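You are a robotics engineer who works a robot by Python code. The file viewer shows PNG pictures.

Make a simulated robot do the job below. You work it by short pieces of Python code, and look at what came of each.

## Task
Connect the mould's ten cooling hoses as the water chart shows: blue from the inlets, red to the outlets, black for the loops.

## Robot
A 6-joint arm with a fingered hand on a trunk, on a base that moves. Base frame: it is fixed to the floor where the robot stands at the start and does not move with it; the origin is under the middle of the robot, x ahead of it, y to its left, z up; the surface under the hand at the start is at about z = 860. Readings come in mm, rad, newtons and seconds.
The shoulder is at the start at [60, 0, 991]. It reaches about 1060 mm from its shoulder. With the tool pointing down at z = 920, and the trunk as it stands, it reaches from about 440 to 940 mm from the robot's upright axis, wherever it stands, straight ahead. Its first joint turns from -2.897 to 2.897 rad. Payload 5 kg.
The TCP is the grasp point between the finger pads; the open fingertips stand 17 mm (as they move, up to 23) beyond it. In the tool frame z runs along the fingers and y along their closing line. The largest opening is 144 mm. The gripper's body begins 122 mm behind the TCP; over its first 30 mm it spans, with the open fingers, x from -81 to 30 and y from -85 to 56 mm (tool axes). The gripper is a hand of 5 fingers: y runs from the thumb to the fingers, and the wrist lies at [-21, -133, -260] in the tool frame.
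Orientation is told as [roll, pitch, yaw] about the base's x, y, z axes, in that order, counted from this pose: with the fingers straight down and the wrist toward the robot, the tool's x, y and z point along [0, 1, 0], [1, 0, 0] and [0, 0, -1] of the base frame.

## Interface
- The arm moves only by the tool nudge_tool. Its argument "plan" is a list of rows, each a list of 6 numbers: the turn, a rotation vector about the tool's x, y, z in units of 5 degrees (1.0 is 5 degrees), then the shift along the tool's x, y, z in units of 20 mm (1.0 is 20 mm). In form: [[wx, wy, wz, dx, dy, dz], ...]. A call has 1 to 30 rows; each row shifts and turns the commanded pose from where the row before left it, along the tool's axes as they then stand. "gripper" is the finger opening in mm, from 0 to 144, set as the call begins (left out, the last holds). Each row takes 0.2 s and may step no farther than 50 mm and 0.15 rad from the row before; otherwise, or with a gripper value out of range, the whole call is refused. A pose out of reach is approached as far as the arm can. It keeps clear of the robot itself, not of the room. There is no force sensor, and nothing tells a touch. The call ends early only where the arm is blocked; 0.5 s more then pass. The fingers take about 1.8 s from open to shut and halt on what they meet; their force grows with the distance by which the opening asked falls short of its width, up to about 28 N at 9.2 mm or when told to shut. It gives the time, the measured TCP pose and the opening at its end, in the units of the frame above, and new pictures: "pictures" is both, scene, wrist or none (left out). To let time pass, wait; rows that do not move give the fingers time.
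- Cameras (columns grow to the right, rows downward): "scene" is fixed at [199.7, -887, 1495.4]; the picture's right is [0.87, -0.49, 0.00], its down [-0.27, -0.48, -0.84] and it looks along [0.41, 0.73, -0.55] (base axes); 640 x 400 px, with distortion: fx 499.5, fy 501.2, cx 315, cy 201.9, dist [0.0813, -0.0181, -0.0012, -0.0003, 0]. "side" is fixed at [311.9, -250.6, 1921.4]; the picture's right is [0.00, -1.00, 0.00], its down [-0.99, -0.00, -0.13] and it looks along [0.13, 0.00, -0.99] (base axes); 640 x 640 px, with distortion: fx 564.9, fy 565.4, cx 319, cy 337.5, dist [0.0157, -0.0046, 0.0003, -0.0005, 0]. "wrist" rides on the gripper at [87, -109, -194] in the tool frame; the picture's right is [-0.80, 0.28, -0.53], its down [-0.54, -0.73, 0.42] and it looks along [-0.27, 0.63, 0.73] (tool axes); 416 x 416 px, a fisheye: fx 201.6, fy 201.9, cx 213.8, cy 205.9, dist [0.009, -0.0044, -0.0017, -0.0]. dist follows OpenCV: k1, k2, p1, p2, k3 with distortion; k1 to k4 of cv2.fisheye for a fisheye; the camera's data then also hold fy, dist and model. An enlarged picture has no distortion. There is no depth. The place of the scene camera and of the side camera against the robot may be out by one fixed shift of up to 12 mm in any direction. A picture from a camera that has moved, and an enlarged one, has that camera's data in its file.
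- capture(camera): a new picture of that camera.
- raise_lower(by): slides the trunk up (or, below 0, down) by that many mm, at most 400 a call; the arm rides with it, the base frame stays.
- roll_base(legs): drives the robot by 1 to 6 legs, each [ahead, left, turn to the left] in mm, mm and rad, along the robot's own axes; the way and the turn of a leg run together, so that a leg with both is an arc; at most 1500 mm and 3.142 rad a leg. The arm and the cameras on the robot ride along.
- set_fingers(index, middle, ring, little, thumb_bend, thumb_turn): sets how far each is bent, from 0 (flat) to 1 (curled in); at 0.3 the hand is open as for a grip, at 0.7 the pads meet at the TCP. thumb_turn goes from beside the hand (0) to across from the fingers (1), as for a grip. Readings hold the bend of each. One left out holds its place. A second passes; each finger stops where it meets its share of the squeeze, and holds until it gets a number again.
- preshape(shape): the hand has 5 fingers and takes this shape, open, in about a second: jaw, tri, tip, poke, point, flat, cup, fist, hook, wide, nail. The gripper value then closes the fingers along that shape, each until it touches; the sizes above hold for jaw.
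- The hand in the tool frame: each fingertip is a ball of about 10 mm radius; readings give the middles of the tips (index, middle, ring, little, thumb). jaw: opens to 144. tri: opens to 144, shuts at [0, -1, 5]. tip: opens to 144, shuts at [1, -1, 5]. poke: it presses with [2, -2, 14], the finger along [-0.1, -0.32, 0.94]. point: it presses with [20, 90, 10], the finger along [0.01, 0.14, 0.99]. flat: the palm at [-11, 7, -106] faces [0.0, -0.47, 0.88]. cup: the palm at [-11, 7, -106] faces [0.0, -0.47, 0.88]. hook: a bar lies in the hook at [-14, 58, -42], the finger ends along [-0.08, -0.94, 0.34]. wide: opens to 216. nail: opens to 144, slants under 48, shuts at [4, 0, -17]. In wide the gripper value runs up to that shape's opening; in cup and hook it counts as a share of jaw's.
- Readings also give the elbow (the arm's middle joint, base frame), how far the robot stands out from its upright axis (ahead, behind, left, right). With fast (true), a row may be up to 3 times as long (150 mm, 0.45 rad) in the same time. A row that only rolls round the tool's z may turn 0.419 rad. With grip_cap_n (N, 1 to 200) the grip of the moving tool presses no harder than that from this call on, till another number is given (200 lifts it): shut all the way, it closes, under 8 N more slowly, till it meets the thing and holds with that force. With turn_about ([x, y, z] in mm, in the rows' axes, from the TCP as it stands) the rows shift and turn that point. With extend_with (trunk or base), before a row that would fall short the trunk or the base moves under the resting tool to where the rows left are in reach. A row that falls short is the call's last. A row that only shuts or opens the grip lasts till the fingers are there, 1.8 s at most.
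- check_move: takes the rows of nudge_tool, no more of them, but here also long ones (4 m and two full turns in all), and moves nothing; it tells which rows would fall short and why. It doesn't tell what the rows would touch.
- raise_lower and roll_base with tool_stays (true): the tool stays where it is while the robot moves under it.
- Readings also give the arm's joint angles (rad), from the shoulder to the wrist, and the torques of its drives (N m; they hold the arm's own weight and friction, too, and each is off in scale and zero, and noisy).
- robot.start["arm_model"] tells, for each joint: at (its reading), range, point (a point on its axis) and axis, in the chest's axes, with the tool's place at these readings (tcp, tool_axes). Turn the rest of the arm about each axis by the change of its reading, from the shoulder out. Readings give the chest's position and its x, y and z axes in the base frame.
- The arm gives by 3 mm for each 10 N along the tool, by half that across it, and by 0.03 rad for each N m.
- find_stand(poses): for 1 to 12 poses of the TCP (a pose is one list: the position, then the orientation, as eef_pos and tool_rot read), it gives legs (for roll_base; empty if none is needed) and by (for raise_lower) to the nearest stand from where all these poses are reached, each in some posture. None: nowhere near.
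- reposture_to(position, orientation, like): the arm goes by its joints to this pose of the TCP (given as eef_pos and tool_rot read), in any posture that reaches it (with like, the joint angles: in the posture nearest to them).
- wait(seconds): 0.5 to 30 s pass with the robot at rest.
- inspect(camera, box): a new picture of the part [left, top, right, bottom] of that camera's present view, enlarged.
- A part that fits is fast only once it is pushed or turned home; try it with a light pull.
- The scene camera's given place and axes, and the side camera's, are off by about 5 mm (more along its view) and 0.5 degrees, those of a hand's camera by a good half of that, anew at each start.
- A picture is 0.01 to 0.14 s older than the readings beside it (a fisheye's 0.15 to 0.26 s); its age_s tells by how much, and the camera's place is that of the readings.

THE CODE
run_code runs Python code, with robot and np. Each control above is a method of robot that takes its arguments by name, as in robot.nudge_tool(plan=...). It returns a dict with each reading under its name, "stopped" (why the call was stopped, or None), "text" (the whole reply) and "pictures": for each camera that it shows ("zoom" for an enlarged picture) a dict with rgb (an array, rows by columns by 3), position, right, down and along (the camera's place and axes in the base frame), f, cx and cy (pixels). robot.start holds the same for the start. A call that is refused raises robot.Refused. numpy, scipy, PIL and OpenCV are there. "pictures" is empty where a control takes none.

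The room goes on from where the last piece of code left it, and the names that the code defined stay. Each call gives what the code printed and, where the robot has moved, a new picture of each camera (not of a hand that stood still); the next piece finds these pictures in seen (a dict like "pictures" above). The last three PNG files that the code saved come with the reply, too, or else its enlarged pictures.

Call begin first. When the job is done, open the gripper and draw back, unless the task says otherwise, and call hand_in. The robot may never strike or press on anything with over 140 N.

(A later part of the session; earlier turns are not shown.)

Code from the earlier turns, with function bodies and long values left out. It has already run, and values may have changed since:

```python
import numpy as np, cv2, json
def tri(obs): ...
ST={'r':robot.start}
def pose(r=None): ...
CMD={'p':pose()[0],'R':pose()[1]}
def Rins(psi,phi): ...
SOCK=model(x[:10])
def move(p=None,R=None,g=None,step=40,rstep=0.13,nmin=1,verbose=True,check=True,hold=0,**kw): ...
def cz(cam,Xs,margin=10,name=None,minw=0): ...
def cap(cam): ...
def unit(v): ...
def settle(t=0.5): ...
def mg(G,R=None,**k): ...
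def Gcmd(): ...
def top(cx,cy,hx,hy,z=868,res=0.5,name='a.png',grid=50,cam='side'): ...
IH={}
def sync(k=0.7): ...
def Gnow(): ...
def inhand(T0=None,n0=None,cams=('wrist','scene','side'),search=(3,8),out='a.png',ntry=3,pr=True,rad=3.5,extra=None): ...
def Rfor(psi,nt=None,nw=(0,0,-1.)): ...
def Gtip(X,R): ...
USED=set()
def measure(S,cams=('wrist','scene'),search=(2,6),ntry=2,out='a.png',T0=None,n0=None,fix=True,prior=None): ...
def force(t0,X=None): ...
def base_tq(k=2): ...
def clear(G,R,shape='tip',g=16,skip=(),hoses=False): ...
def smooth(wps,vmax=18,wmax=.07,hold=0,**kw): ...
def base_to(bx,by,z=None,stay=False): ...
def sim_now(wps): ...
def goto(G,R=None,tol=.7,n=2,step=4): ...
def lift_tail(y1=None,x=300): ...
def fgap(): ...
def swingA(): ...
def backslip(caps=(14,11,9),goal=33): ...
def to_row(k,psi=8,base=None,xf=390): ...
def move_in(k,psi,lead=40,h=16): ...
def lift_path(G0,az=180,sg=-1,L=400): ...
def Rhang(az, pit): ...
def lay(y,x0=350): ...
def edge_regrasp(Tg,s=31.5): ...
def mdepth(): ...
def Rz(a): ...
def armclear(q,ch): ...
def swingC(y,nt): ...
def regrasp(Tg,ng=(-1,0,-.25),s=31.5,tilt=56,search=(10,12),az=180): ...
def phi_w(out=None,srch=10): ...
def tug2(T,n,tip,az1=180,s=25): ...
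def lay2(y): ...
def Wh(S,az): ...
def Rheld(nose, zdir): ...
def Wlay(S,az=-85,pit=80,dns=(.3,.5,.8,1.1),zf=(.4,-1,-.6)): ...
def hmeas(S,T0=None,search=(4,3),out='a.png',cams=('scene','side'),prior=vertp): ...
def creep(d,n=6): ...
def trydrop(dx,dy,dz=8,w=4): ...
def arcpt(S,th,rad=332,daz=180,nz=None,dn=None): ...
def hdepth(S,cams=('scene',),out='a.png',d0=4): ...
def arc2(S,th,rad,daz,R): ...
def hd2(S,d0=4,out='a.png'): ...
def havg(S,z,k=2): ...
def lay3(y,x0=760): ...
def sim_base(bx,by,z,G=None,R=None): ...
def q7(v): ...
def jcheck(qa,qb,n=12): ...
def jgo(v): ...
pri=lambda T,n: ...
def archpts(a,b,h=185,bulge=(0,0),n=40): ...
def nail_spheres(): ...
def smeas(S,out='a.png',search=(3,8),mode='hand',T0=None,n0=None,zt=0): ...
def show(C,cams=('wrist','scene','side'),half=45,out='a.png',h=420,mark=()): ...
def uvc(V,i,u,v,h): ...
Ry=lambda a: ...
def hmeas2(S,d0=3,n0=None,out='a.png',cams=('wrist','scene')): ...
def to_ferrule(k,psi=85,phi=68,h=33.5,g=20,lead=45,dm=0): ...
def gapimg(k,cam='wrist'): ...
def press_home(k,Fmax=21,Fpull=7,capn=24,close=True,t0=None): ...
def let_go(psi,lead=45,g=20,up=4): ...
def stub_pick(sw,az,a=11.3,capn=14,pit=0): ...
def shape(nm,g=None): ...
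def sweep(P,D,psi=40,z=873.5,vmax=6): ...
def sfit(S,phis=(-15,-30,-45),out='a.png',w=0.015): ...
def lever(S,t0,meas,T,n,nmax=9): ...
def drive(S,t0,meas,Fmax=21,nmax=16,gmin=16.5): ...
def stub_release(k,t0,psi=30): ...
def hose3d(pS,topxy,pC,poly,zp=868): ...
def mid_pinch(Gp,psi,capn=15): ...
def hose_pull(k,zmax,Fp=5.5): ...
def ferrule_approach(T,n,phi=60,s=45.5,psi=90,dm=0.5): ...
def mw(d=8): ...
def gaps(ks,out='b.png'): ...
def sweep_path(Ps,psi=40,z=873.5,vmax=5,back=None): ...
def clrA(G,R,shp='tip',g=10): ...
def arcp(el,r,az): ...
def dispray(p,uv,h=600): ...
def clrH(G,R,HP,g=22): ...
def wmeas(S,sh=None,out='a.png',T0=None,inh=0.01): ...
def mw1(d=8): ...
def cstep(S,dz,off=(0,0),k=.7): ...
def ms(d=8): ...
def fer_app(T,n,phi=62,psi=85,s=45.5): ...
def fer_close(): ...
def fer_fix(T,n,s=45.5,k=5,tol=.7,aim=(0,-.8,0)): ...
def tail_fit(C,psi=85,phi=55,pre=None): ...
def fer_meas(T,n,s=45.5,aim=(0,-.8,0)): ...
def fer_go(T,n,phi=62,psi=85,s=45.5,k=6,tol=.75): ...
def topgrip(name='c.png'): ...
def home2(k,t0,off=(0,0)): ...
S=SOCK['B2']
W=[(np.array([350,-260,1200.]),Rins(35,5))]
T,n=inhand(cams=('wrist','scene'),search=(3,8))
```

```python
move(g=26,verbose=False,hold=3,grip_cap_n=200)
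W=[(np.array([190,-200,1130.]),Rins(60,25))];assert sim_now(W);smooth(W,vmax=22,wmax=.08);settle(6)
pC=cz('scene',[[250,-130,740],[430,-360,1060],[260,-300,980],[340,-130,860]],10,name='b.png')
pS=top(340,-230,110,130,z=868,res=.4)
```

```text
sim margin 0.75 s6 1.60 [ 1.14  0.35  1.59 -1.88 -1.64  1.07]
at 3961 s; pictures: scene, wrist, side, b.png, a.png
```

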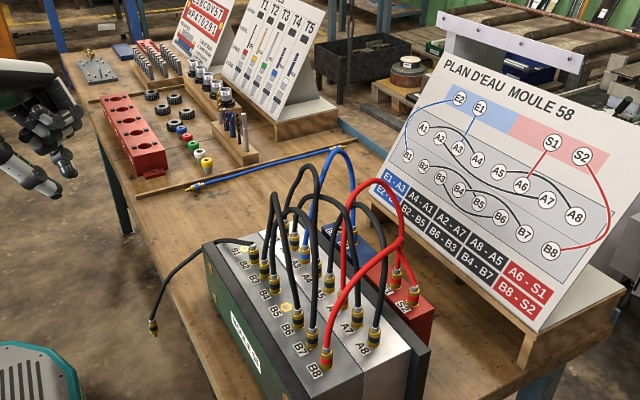

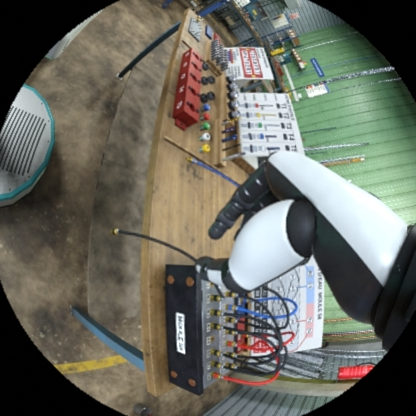

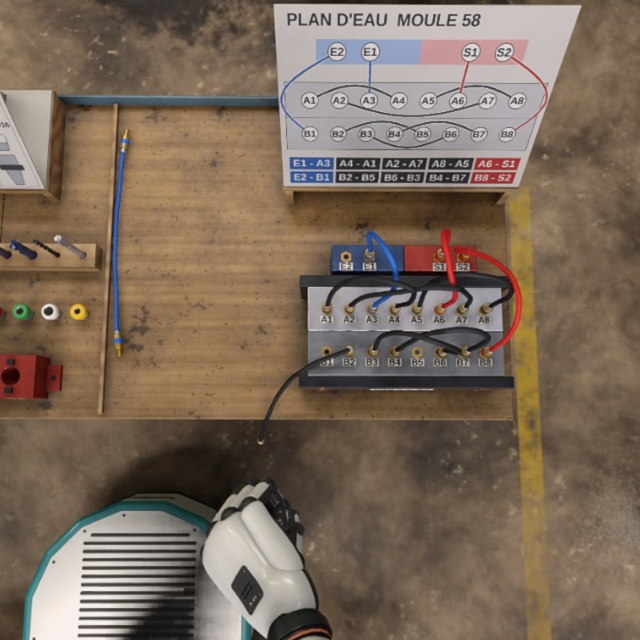

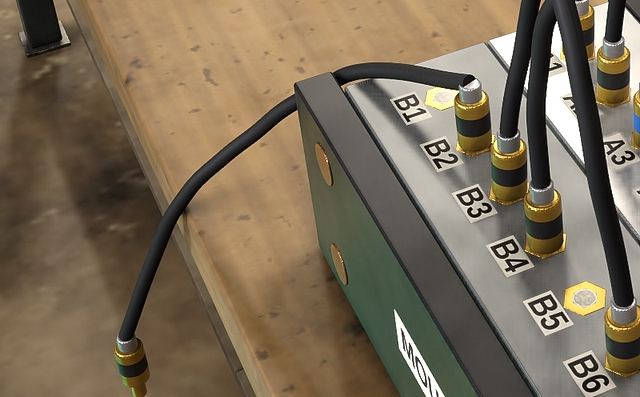

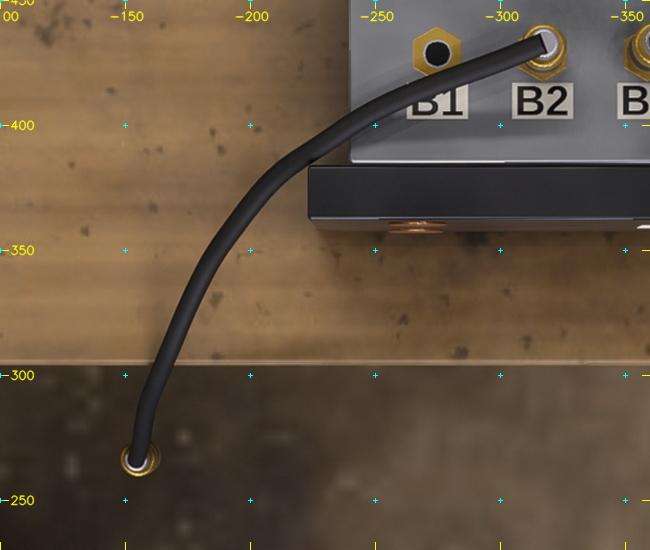

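```python
X=hose3d(pS,[(432.8,-318),(410,-258),(388,-224),(374,-206),(354,-190),(334,-178),(310,-168),(288,-159)],pC,[(472,82),(420,75),(365,70),(338,76),(295,103),(250,135),(205,172),(180,203),(160,243),(140,293),(126,338)],zp=868)
print(np.cumsum(np.r_[0,np.linalg.norm(np.diff(X,axis=0),axis=1)]))
for Gp in X[3:6]:
    print([(ps,ph,clear(Gp+[0,0,2],Rins(ps,ph),'tip',26)) for ps,ph in ((55,0),(55,25),(55,40))])
```

```text
[ 417.9 -309.1 1006. ] 0.4
[ 400.2 -257.2  982. ] 0.6
[ 381.6 -226.5  966.5] 0.2
[ 369.9 -209.4  948. ] 0.4
[ 352.1 -193.3  926. ] 0.5
[ 333.5 -180.6  906. ] 0.6
[ 310.1 -168.9  879. ] 0.3
[ 287.8 -158.3  860. ] 19.6
[  0.    59.87  98.95 126.73 159.24 189.38 226.99 258.17]
[(55, 0, {'mould': -9, 'B2': 53, 'A1': 57}), (55, 25, {'mould': -9, 'table': 77, 'B2': 84}), (55, 40, {'mould': -9, 'table': 77, 'B2': 85})]
[(55, 0, {'mould': 12, 'table': 56, 'B2': 68}), (55, 25, {'mould': 13, 'table': 55, 'B2': 100}), (55, 40, {'mould': 12, 'table': 55, 'B2': 115})]
[(55, 0, {'mould': 4, 'table': 36, 'B2': 84}), (55, 25, {'mould': 32, 'table': 35, 'B2': 118}), (55, 40, {'mould': 34, 'table': 35, 'B2': 140})]
at 3961 s; pictures: none, as the robot has not moved
```

```python
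def mid_pinch2(Gp,psi,phi,capn=15):
    Rp=Rins(psi,phi);z=Rp[:,2];W=[(Gp-z*110,Rp),(Gp-z*50,Rp)];assert sim_now(W+[(Gp,Rp)]);print(clear(Gp,Rp,'tip',30))
    smooth(W,vmax=25,wmax=.08,gripper=26,grip_cap_n=200);settle();sync();mg(Gp-z*18,Rp,verbose=False,step=12)
    goto(Gp-z*1.5+Rp[:,1]*.7,Rp);move(g=0,verbose=False,hold=3,grip_cap_n=capn);print('gap',fgap());return fgap()>19.5
base_to(-235,130,1175)
ok=mid_pinch2(np.array([333.5,-180.6,906.]),58,28);assert ok
sw=S+[0,0,34]
W=[(np.array([338,-176,950.]),Rins(55,24)),(arcp(0,170,120),Rins(50,15)),(arcp(25,174,130),Rins(52,8))]
assert sim_now(W);print([clear(*w,'tip',10) for w in W]);smooth(W,vmax=8,wmax=.05);settle(.5);print(fgap())
```

```text
base [-237.9, 128.3, -0.0] None [1.143, 0.36, 0.0, 1.581, -1.871, -1.651, 1.072]
chest [-236.9, 129.2, 1174.5] G [ 199.35 -310.06 1130.54] q [ 1.14  0.36  1.58 -1.87 -1.65  1.07]
sim margin 0.50 s6 0.94 [ 0.81  0.57  1.91 -1.69 -0.94  0.46]
{'table': 33, 'mould': 34, 'B2': 123}
gap 23.464441182350797
sim margin 0.69 s6 0.97 [ 0.8   0.43  1.56 -2.02 -1.44  1.51]
[{'mould': 37, 'table': 77, 'B2': 125}, {'mould': 59, 'table': 132, 'B2': 146}, {'mould': 109, 'B2': 155, 'B3': 181}]
23.464441182350797
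at 3979 s; pictures: scene, wrist, side
```

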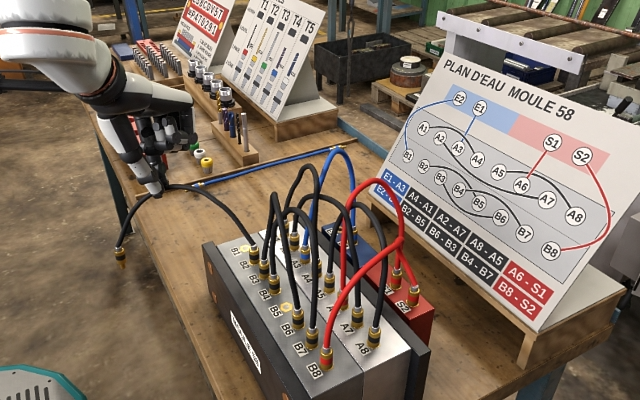

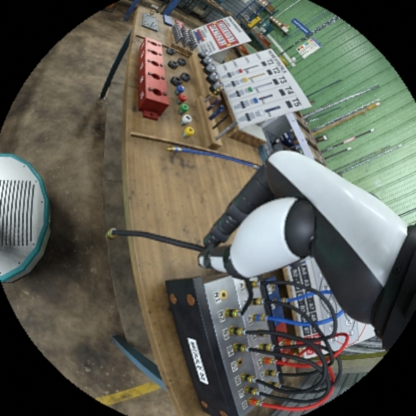

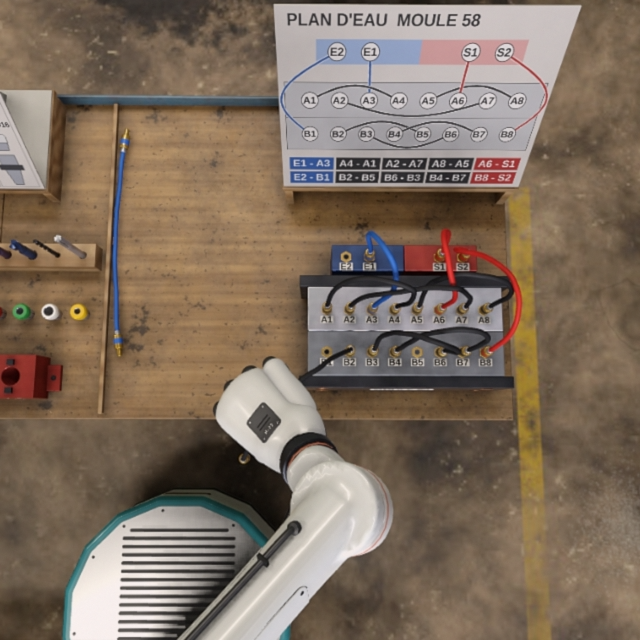

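```python
assert sim_base(-215,0,1175);base_to(-215,0,1175,stay=True)
W=[(arcp(45,172,140),Rins(58,6)),(arcp(62,170,155),Rins(66,6)),(arcp(75,168,170),Rins(74,6)),(arcp(82,168,180),Rins(80,6))]
print([clrA(*w) for w in W[2:]]);assert sim_now(W);smooth(W,vmax=9,wmax=.05);settle();print(fgap())
V=show(S+[-10,0,70],cams=('scene','wrist'),half=90,h=450,out='b.png')
```

```text
base sim margin 0.57 s6 1.22 [ 0.64  0.17  1.93 -2.04 -1.22  1.49]
base [-215.3, -0.1, 0.001] None [0.648, 0.166, 0.0, 1.929, -2.033, -1.229, 1.477]
chest [-213.1, -0.5, 1174.5] G [ 315.87 -190.26 1078.78] q [ 0.65  0.17  1.93 -2.03 -1.23  1.48]
[{'B2': (48, 188), 'B3': (56, 188), 'B4': (79, 188)}, {'B2': (40, 192), 'B3': (43, 192), 'B4': (67, 192)}]
sim margin 0.50 s6 1.52 [ 0.7   0.74  0.85 -1.73 -2.24  1.87]
23.464441182350797
at 3990 s; pictures: scene, wrist, side, b.png
```

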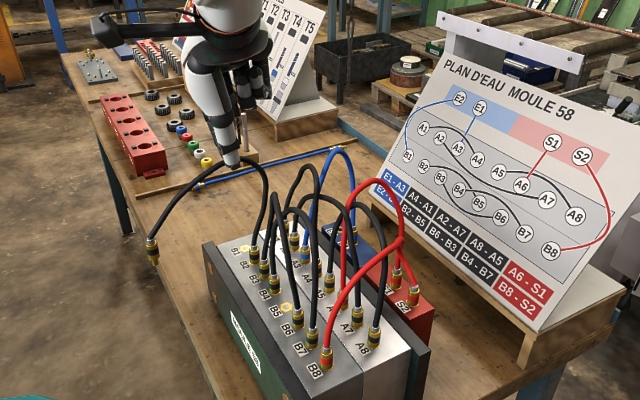

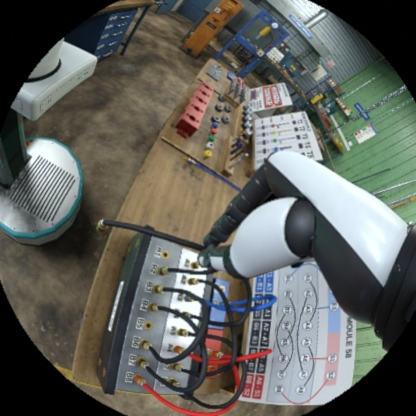

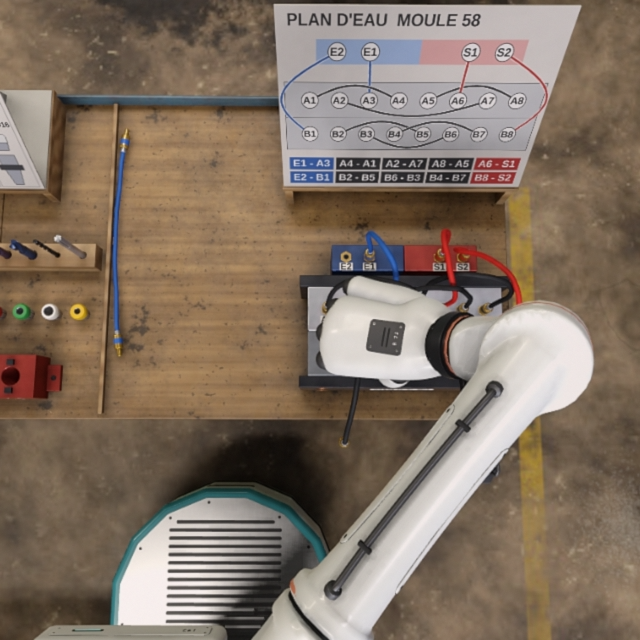

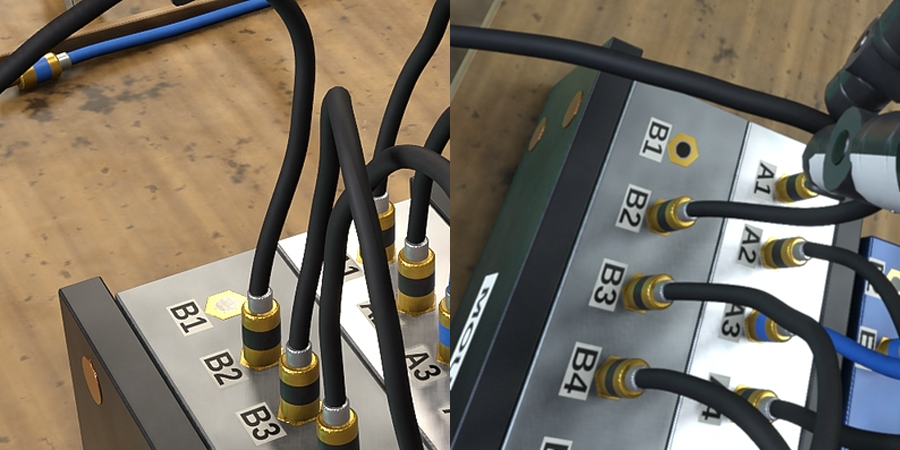

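```python
W=[(np.array([345,-318,1145.]),Rins(85,10)),(np.array([298,-326,1080.]),Rins(90,22)),(np.array([275,-332,1010.]),Rins(92,36))]
assert sim_now(W);smooth(W,vmax=10,wmax=.05);settle(1);print(fgap())
move(g=32,verbose=False,hold=4,grip_cap_n=200);CMD['p'],CMD['R']=pose()
W=[(np.array([210,-332,1025.]),Rins(88,42)),(np.array([170,-300,940.]),Rins(80,52))];assert sim_now(W);smooth(W,vmax=15,wmax=.06)
base_to(-250,70,1175);settle(8)
ps=cap('side');pc=cap('scene')
```

```text
sim margin 0.77 s6 1.66 [ 1.01  0.51  1.73 -1.84 -1.66  0.45]
23.464441182350797
sim margin 0.35 s6 1.47 [ 1.3   0.47  2.22 -1.65 -1.47 -0.25]
base [-243.0, 72.5, -0.002] None [1.306, 0.475, 0.0, 2.217, -1.651, -1.478, -0.255]
chest [-248.4, 71.4, 1174.5] G [ 133.25 -228.99  939.84] q [ 1.31  0.47  2.22 -1.65 -1.48 -0.26]
at 4013 s; pictures: scene, wrist, side
```

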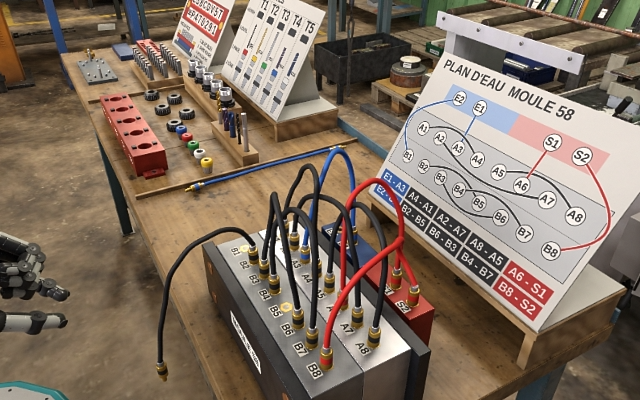

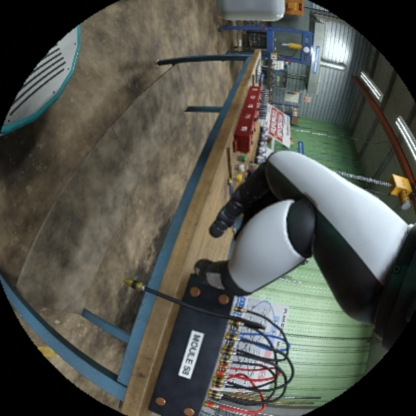

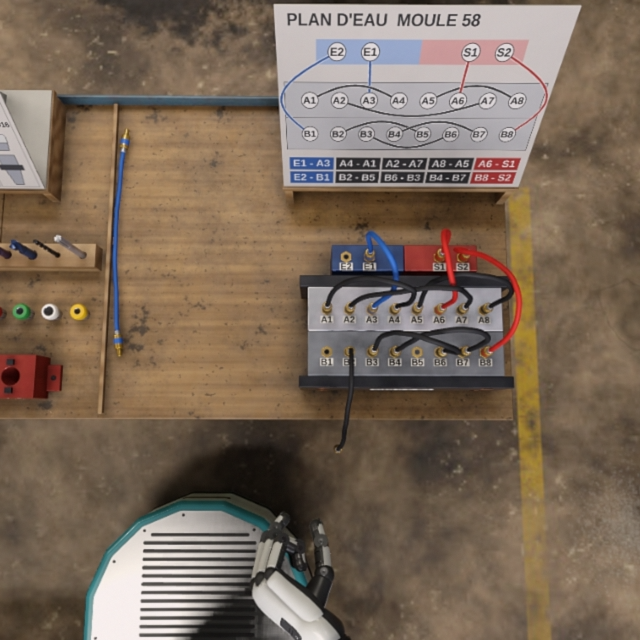

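```python
C,e=tri([(ps,(338.5,449.5)),(pc,(162,370))]);print(C,e)
T,n=tail_fit(C)
V=fer_go(T+[-1,0,0],n,phi=63,k=0,s=44.5)
T,n=inhand(T0=T,n0=n,cams=('wrist','scene'),search=(2,4));topgrip()
```

```text
[ 246.04 -299.67  802.97] [0.5, 0.5]
sim margin 0.27 s6 1.29 [ 1.25  0.92  1.65 -1.74 -1.72 -0.17]
wrist only [ 250.03 -295.06  771.99] [-0.  0. -1.] ([0.55, 0.55], [0.3, 0.3])
sim margin 0.79 s6 1.56 [ 1.17  1.04  1.71 -1.46 -1.56 -0.41]
off [-1.47  2.18 -2.08] [0.59]
tip [ 246.49 -294.56  773.92] n [-0. -0. -1.] ([0.56, 0.26], [0.3, 1.0]) | tool T [39.67 -1.18 21.01] n [0.89 0.   0.46] phi 62.9 s 41.9 off [ 1.75 -0.3  -3.41] w 20.2
at 4025 s; pictures: scene, wrist, side, b.png, a.png, c.png
```

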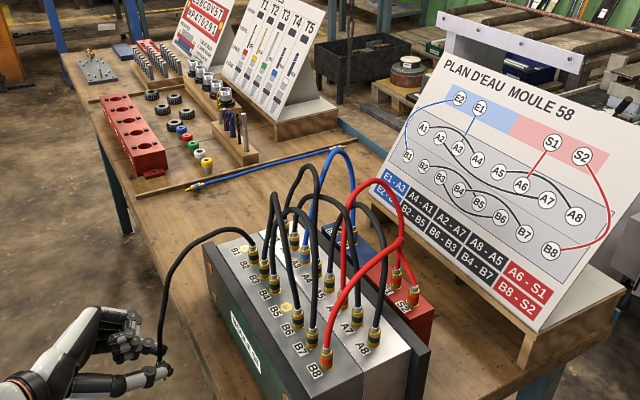

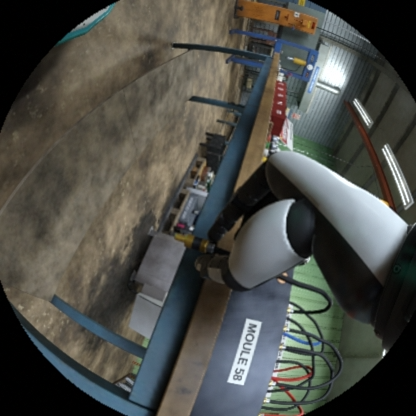

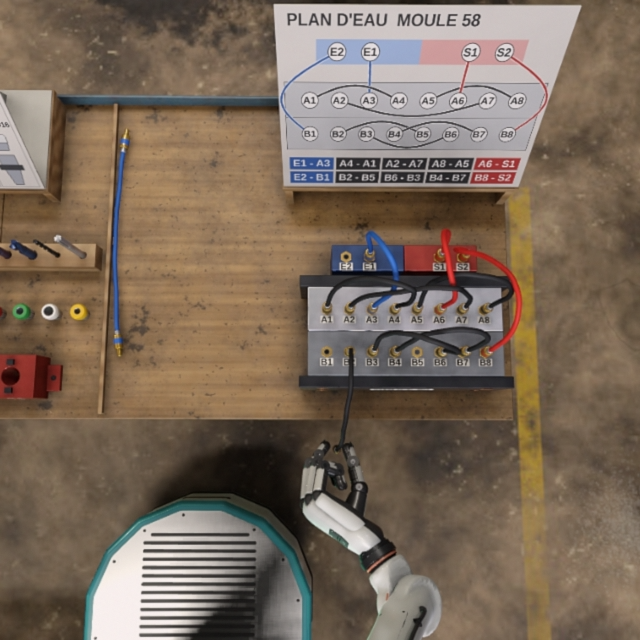

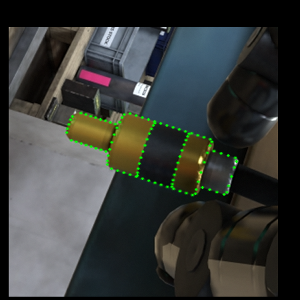

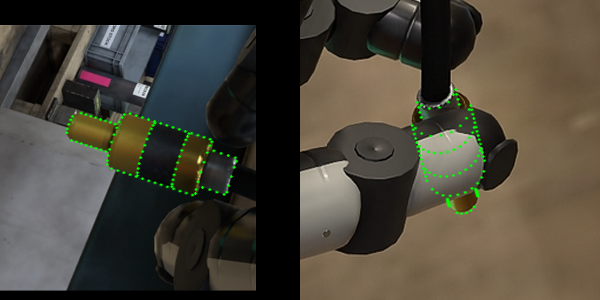

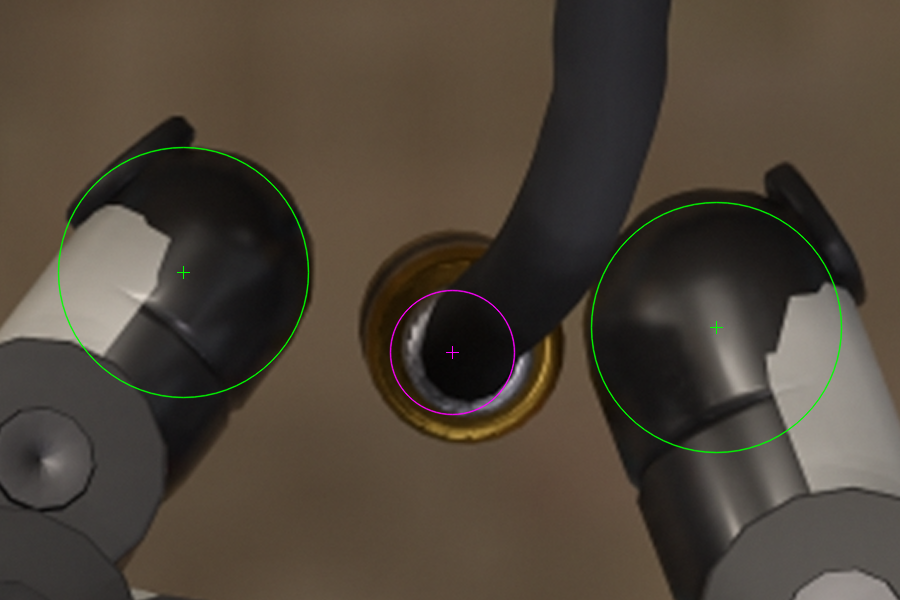

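```python
creep([-3.8,-.6,2.9],n=4);settle(1.2)
T,n=inhand(T0=T,n0=n,cams=('wrist','scene'),search=(2,4));topgrip()
```

```text
tip [ 246.99 -294.71  773.  ] n [-0.  0. -1.] ([0.56, 0.19], [0.0, 0.1]) | tool T [39.03 -2.25 26.66] n [0.89 0.   0.46] phi 62.8 s 43.9 off [-0.66 -1.41  1.28] w 20.2
at 4028 s; pictures: scene, wrist, side, a.png, c.png
```

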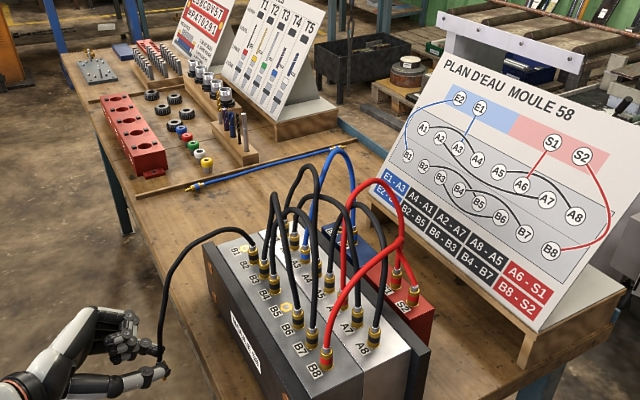

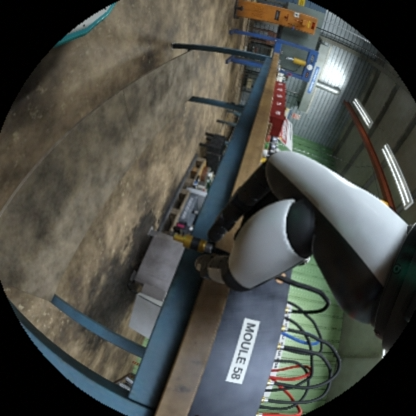

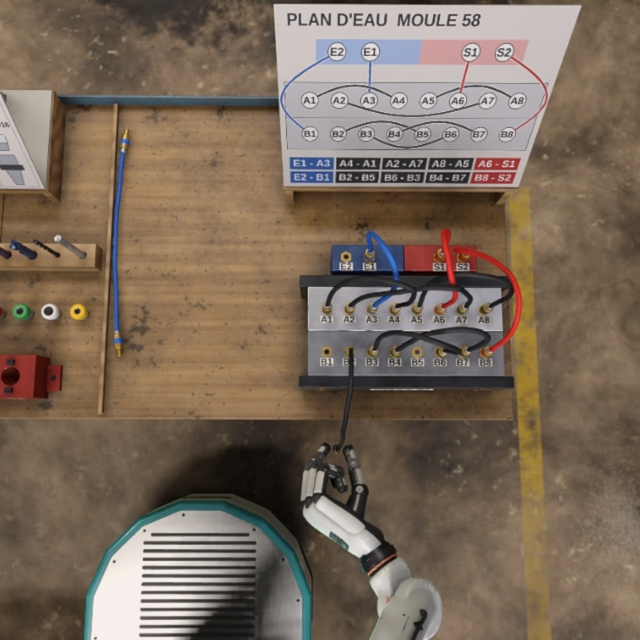

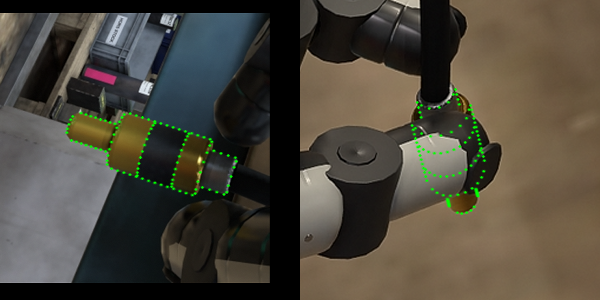

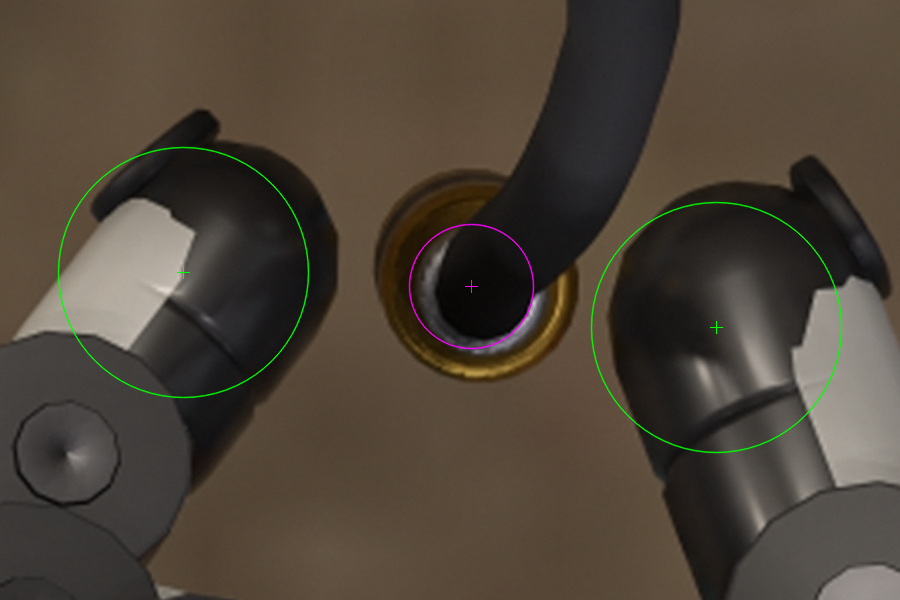

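```python
creep([.5,0,.5],n=2);settle(.8);fer_close();settle(.5)
T,n=inhand(cams=('wrist','scene'),search=(3,8));topgrip();print(ST['r']['fingertips'])
```

```text
gap 24.88895337293234
tip [ 243.95 -298.63  770.28] n [-0.07 -0.13 -0.99] ([0.53, 0.28], [0.1, 0.3]) | tool T [44.56 -5.07 25.79] n [ 0.91 -0.14  0.4 ] phi 66.1 s 45.5 off [-0.32  1.41  1.21] w 0.7
[[5.3, 12.6, 7.0], [-11.6, -2.9, -83.5], [-35.2, -5.6, -92.3], [-53.8, -7.8, -100.2], [2.0, -13.0, 5.7]]
at 4032 s; pictures: scene, wrist, side, a.png, c.png
```

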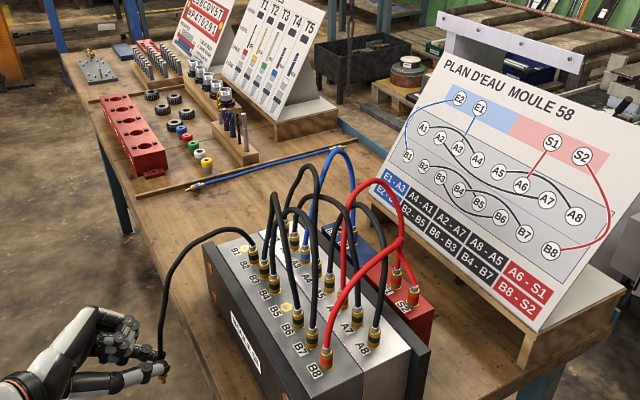

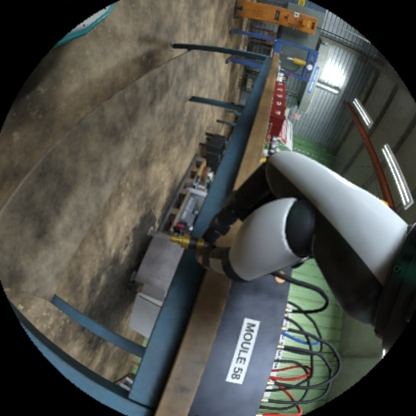

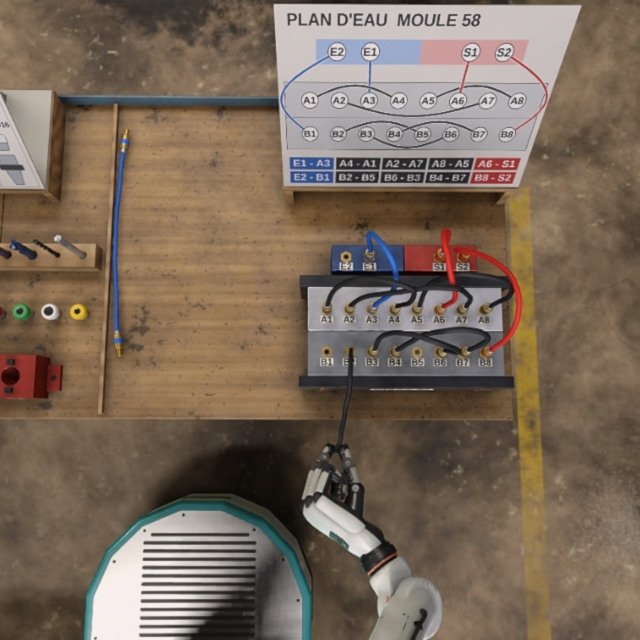

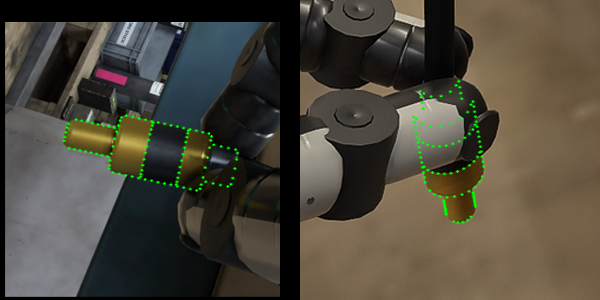

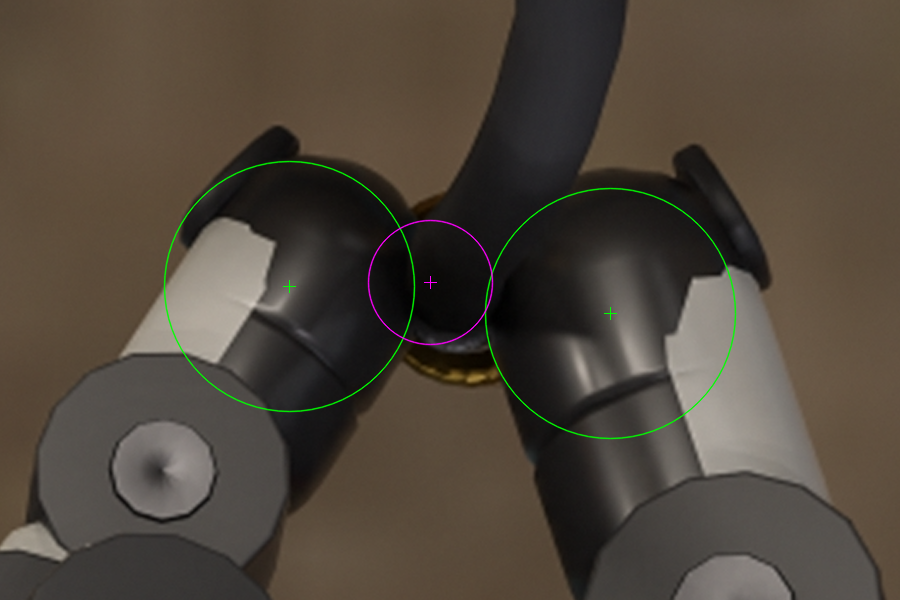

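```python
S=SOCK['B5']
for ps in (70,76,82,88): R_=Rfor(ps);print(ps,clear(Gtip(S+[0,0,-14],R_),R_,'tip',10))
Rf=Rfor(78)
W=[(np.array([232,-312,900.]),Rins(85,64)),(np.array([245,-350,1010.]),Rf),(np.array([300,-405,1055.]),Rf),(Gtip(S+[-45,0,28],Rf),Rf)]
assert sim_now(W+[(Gtip(S+[0,0,-18],Rf),Rf)]);smooth(W[:2],vmax=10,wmax=.05);settle(.5);print(fgap());assert fgap()>22
smooth(W[2:],vmax=9,wmax=.05);settle(.8);print(fgap())
T,n=inhand(search=(4,12))
```

```text
70 {'B4': 2, 'B6': 8, 'mould': 23}
76 {'B4': 5, 'B6': 7, 'mould': 23}
82 {'B4': 6, 'B6': 7, 'mould': 23}
88 {'B6': 5, 'B4': 8, 'mould': 23}
sim margin 0.77 s6 1.60 [ 1.04  1.06  1.12 -1.24 -1.71  0.3 ]
25.844535205725798
25.844535205725798
tip [ 375.19 -425.36 1000.2 ] n [ 0.04 -0.01 -1.  ] ([0.54, 0.29, 0.24], [0.8, 0.6, 2.3]) | tool T [43.83 -5.82 25.23] n [ 0.89 -0.14  0.43] phi 64.1 s 44.7 off [ 0.3   0.46 -0.47] w 0.6
at 4044 s; pictures: scene, wrist, side, a.png
```

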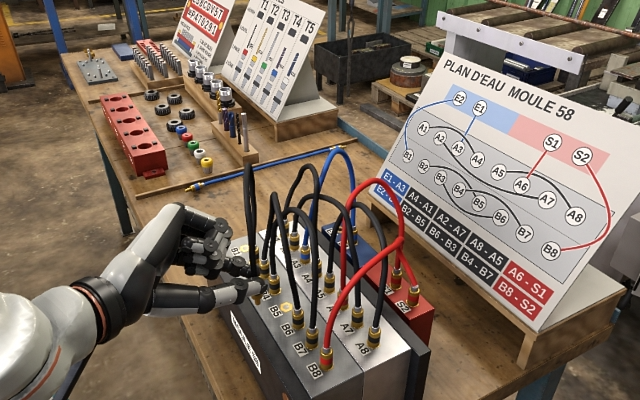

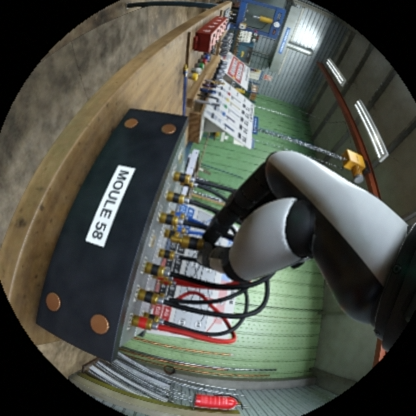

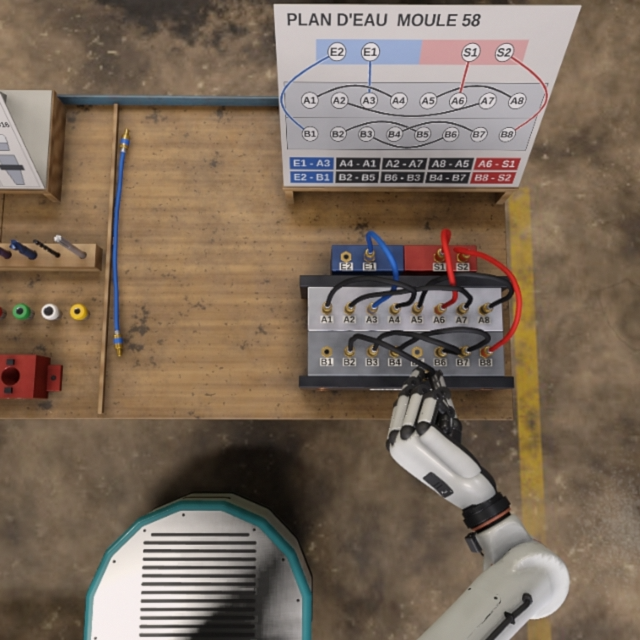

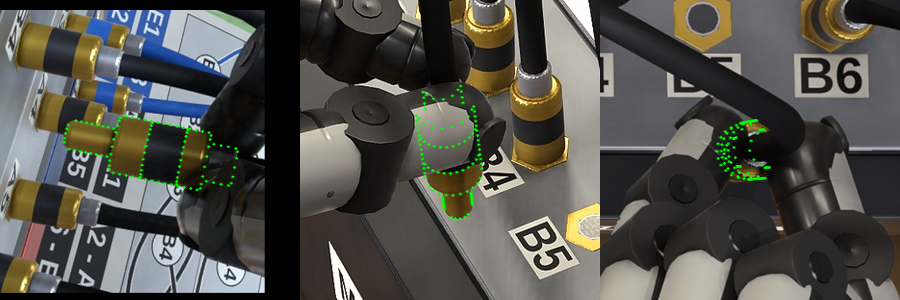

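```python
Rf=Rfor(82);W=[(Gtip(S+[-15,0,16],Rf),Rf),(Gtip(S+[0,0,10],Rf),Rf)];smooth(W,vmax=7,wmax=.04);settle(.8)
T,n=measure(S,fix=False,search=(3,8),ntry=3);print(Gnow()-S,fgap())
V=show(S+[0,0,22],cams=('wrist','scene'),half=45,h=450,out='b.png',mark=[S])
```

```text
tip-socket [ 3.52  0.98 10.13] n [ 0.1   0.03 -0.99] tilt 6.0 ([0.5, 0.26], [0.9, 0.9]) | tool T [42.93 -4.78 27.04] n [ 0.85 -0.1   0.52] w 0.6
[ 1.86 -0.36 54.7 ] 25.844535205725798
at 4047 s; pictures: scene, wrist, side, a.png, b.png
```

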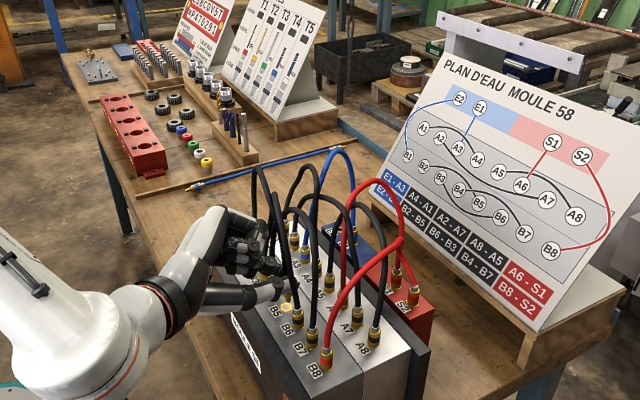

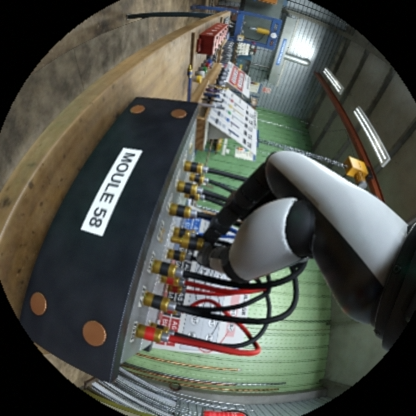

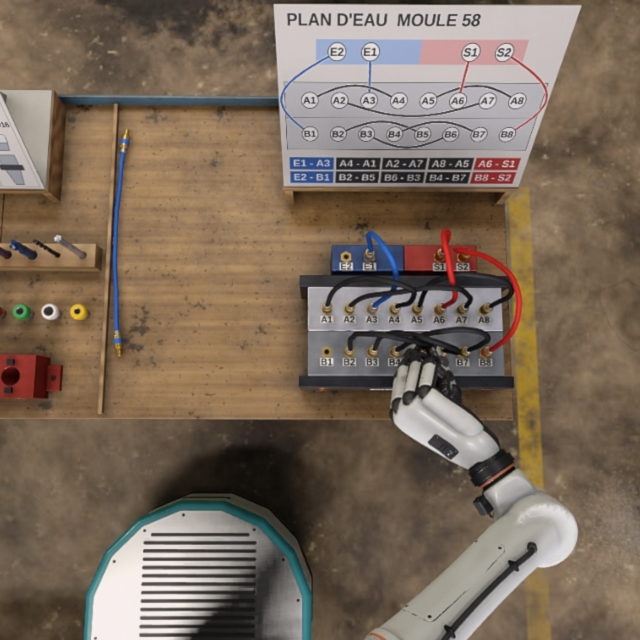

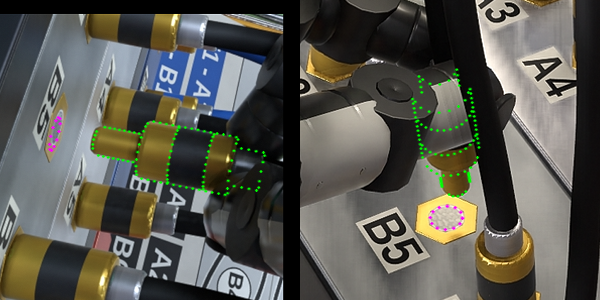

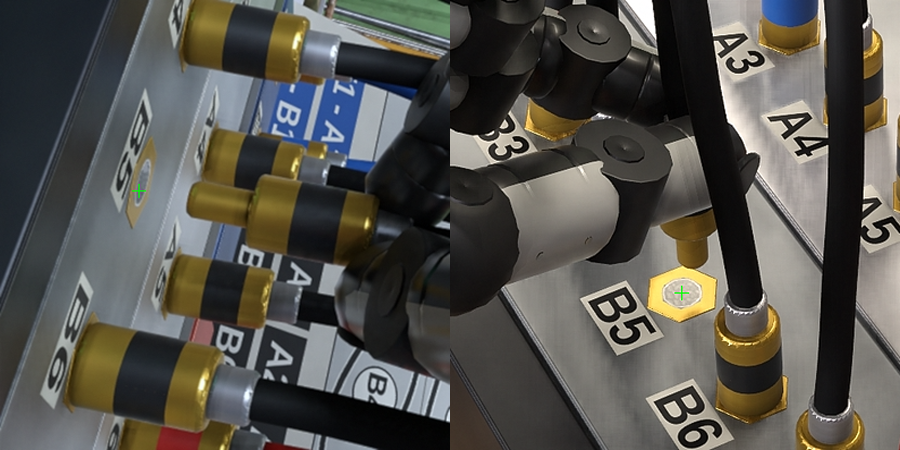

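```python
creep(S+[0,0,3.2]-T,n=6);settle(.8);T,n=measure(S,fix=False);t0=base_tq()
if np.linalg.norm((T-S)[:2])>1.3: creep(np.r_[(S-T)[:2]*.7,0],n=2);settle(.6);T,n=measure(S,fix=False)
creep(np.r_[(S-T)[:2]*.6,S[2]-T[2]-3.4],n=4);settle(.5);print(np.round(force(t0),1),np.round(Gnow()-S,1),fgap());T,n=mw(4)
V=show(S+[0,0,16],cams=('wrist','scene'),half=32,h=450,out='b.png',mark=[S])
```

```text
tip-socket [0.5  0.26 2.68] n [ 0.01 -0.01 -1.  ] tilt 0.7 ([0.53, 0.34], [0.3, 0.3]) | tool T [43.72 -4.15 28.5 ] n [ 0.89 -0.14  0.44] w 0.6
[0.  0.8 0.6] [-1.4 -3.2 41.6] 25.844535205725798
tip-S [-0.1  0.4 -3.7] top leans [ 0.02 -0.01] ([0.51, 0.3], [0.3, 0.3]) gap 25.8
at 4052 s; pictures: scene, wrist, side, a.png, b.png
```

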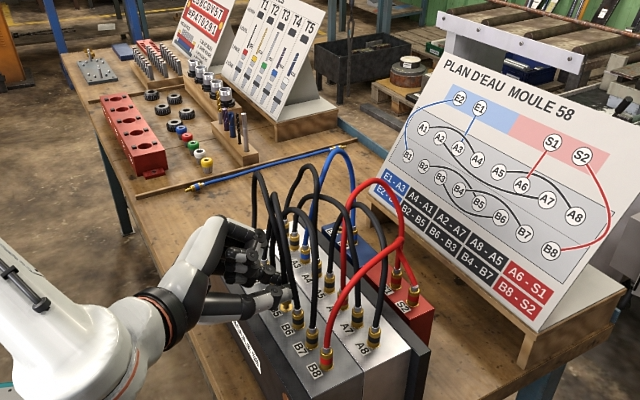

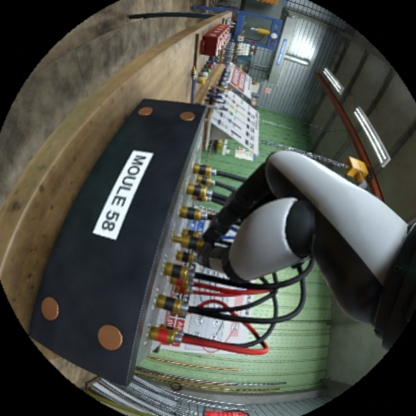

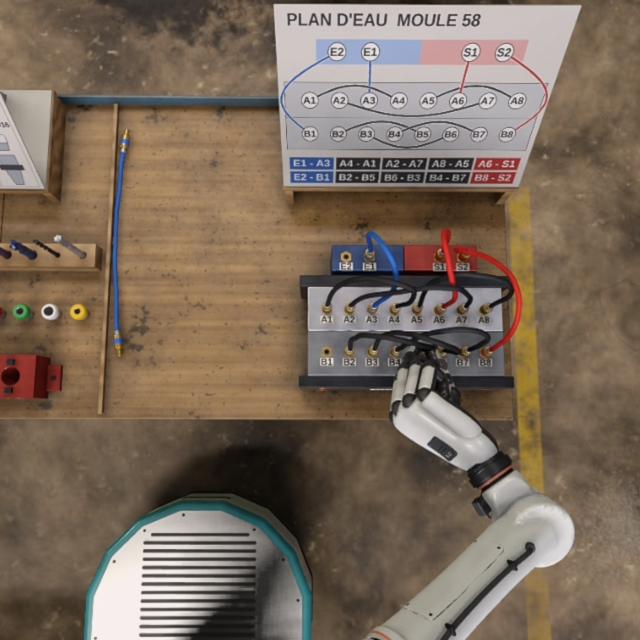

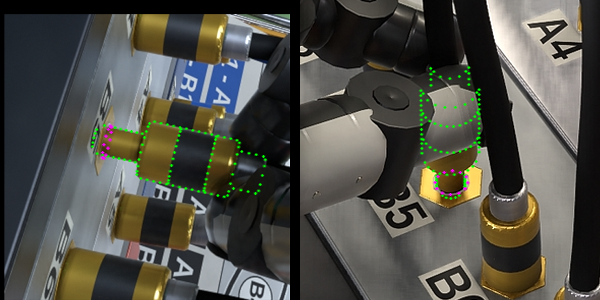

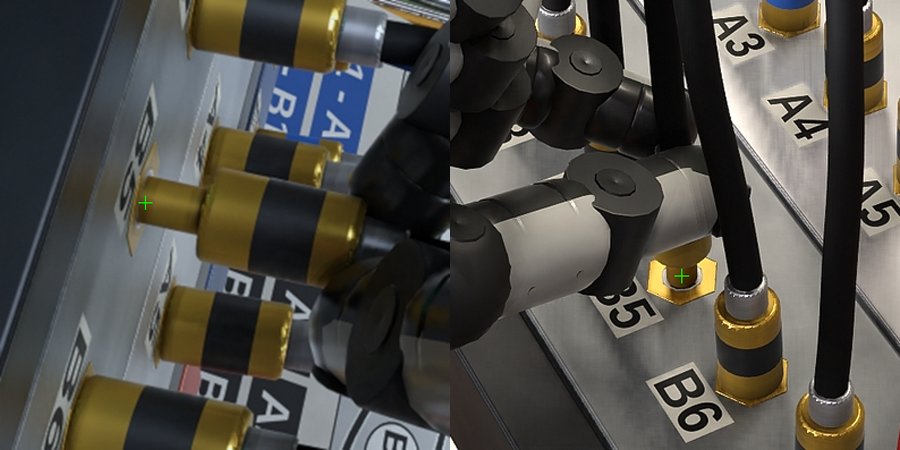

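```python
import inspect as _i
print(pose())
print(S, USED)
```

```text
(array([ 412.2, -427.9, 1019. ]), array([[-0.42,  0.14,  0.9 ],
       [ 0.18,  0.98, -0.06],
       [-0.89,  0.14, -0.43]]))
[ 417.81 -424.59  971.37] {'E1', 'A7', 'B2', 'B8', 'B7', 'A4', 'B4', 'B3', 'A3', 'A2', 'S1', 'S2', 'B6', 'A5', 'A6', 'A8', 'A1'}
at 4052 s; pictures: none, as the robot has not moved
```

```python
for i in range(6):
    F=cstep(S,-1.9,off=(-1.5,-2),k=.3)
    if F[2]>9: break
V=show(S+[0,0,20],half=32,h=480)
```

```text
F [0.1 0.5 2.6] G [-1.4 -1.8 41.7] gap 25.8
F [0.2 0.6 4. ] G [-1.1 -0.8 40.3] gap 25.8
F [0.5 1.1 3.4] G [-2.  -2.2 38.5] gap 25.8
F [-0.1  0.7  4.8] G [-0.7 -2.6 36.9] gap 25.8
F [0.3 1.4 6.4] G [-1.4 -1.1 36.2] gap 25.8
F [0.  1.4 9.5] G [-2.5 -1.4 36.1] gap 26.4
at 4060 s; pictures: scene, wrist, side, a.png
```

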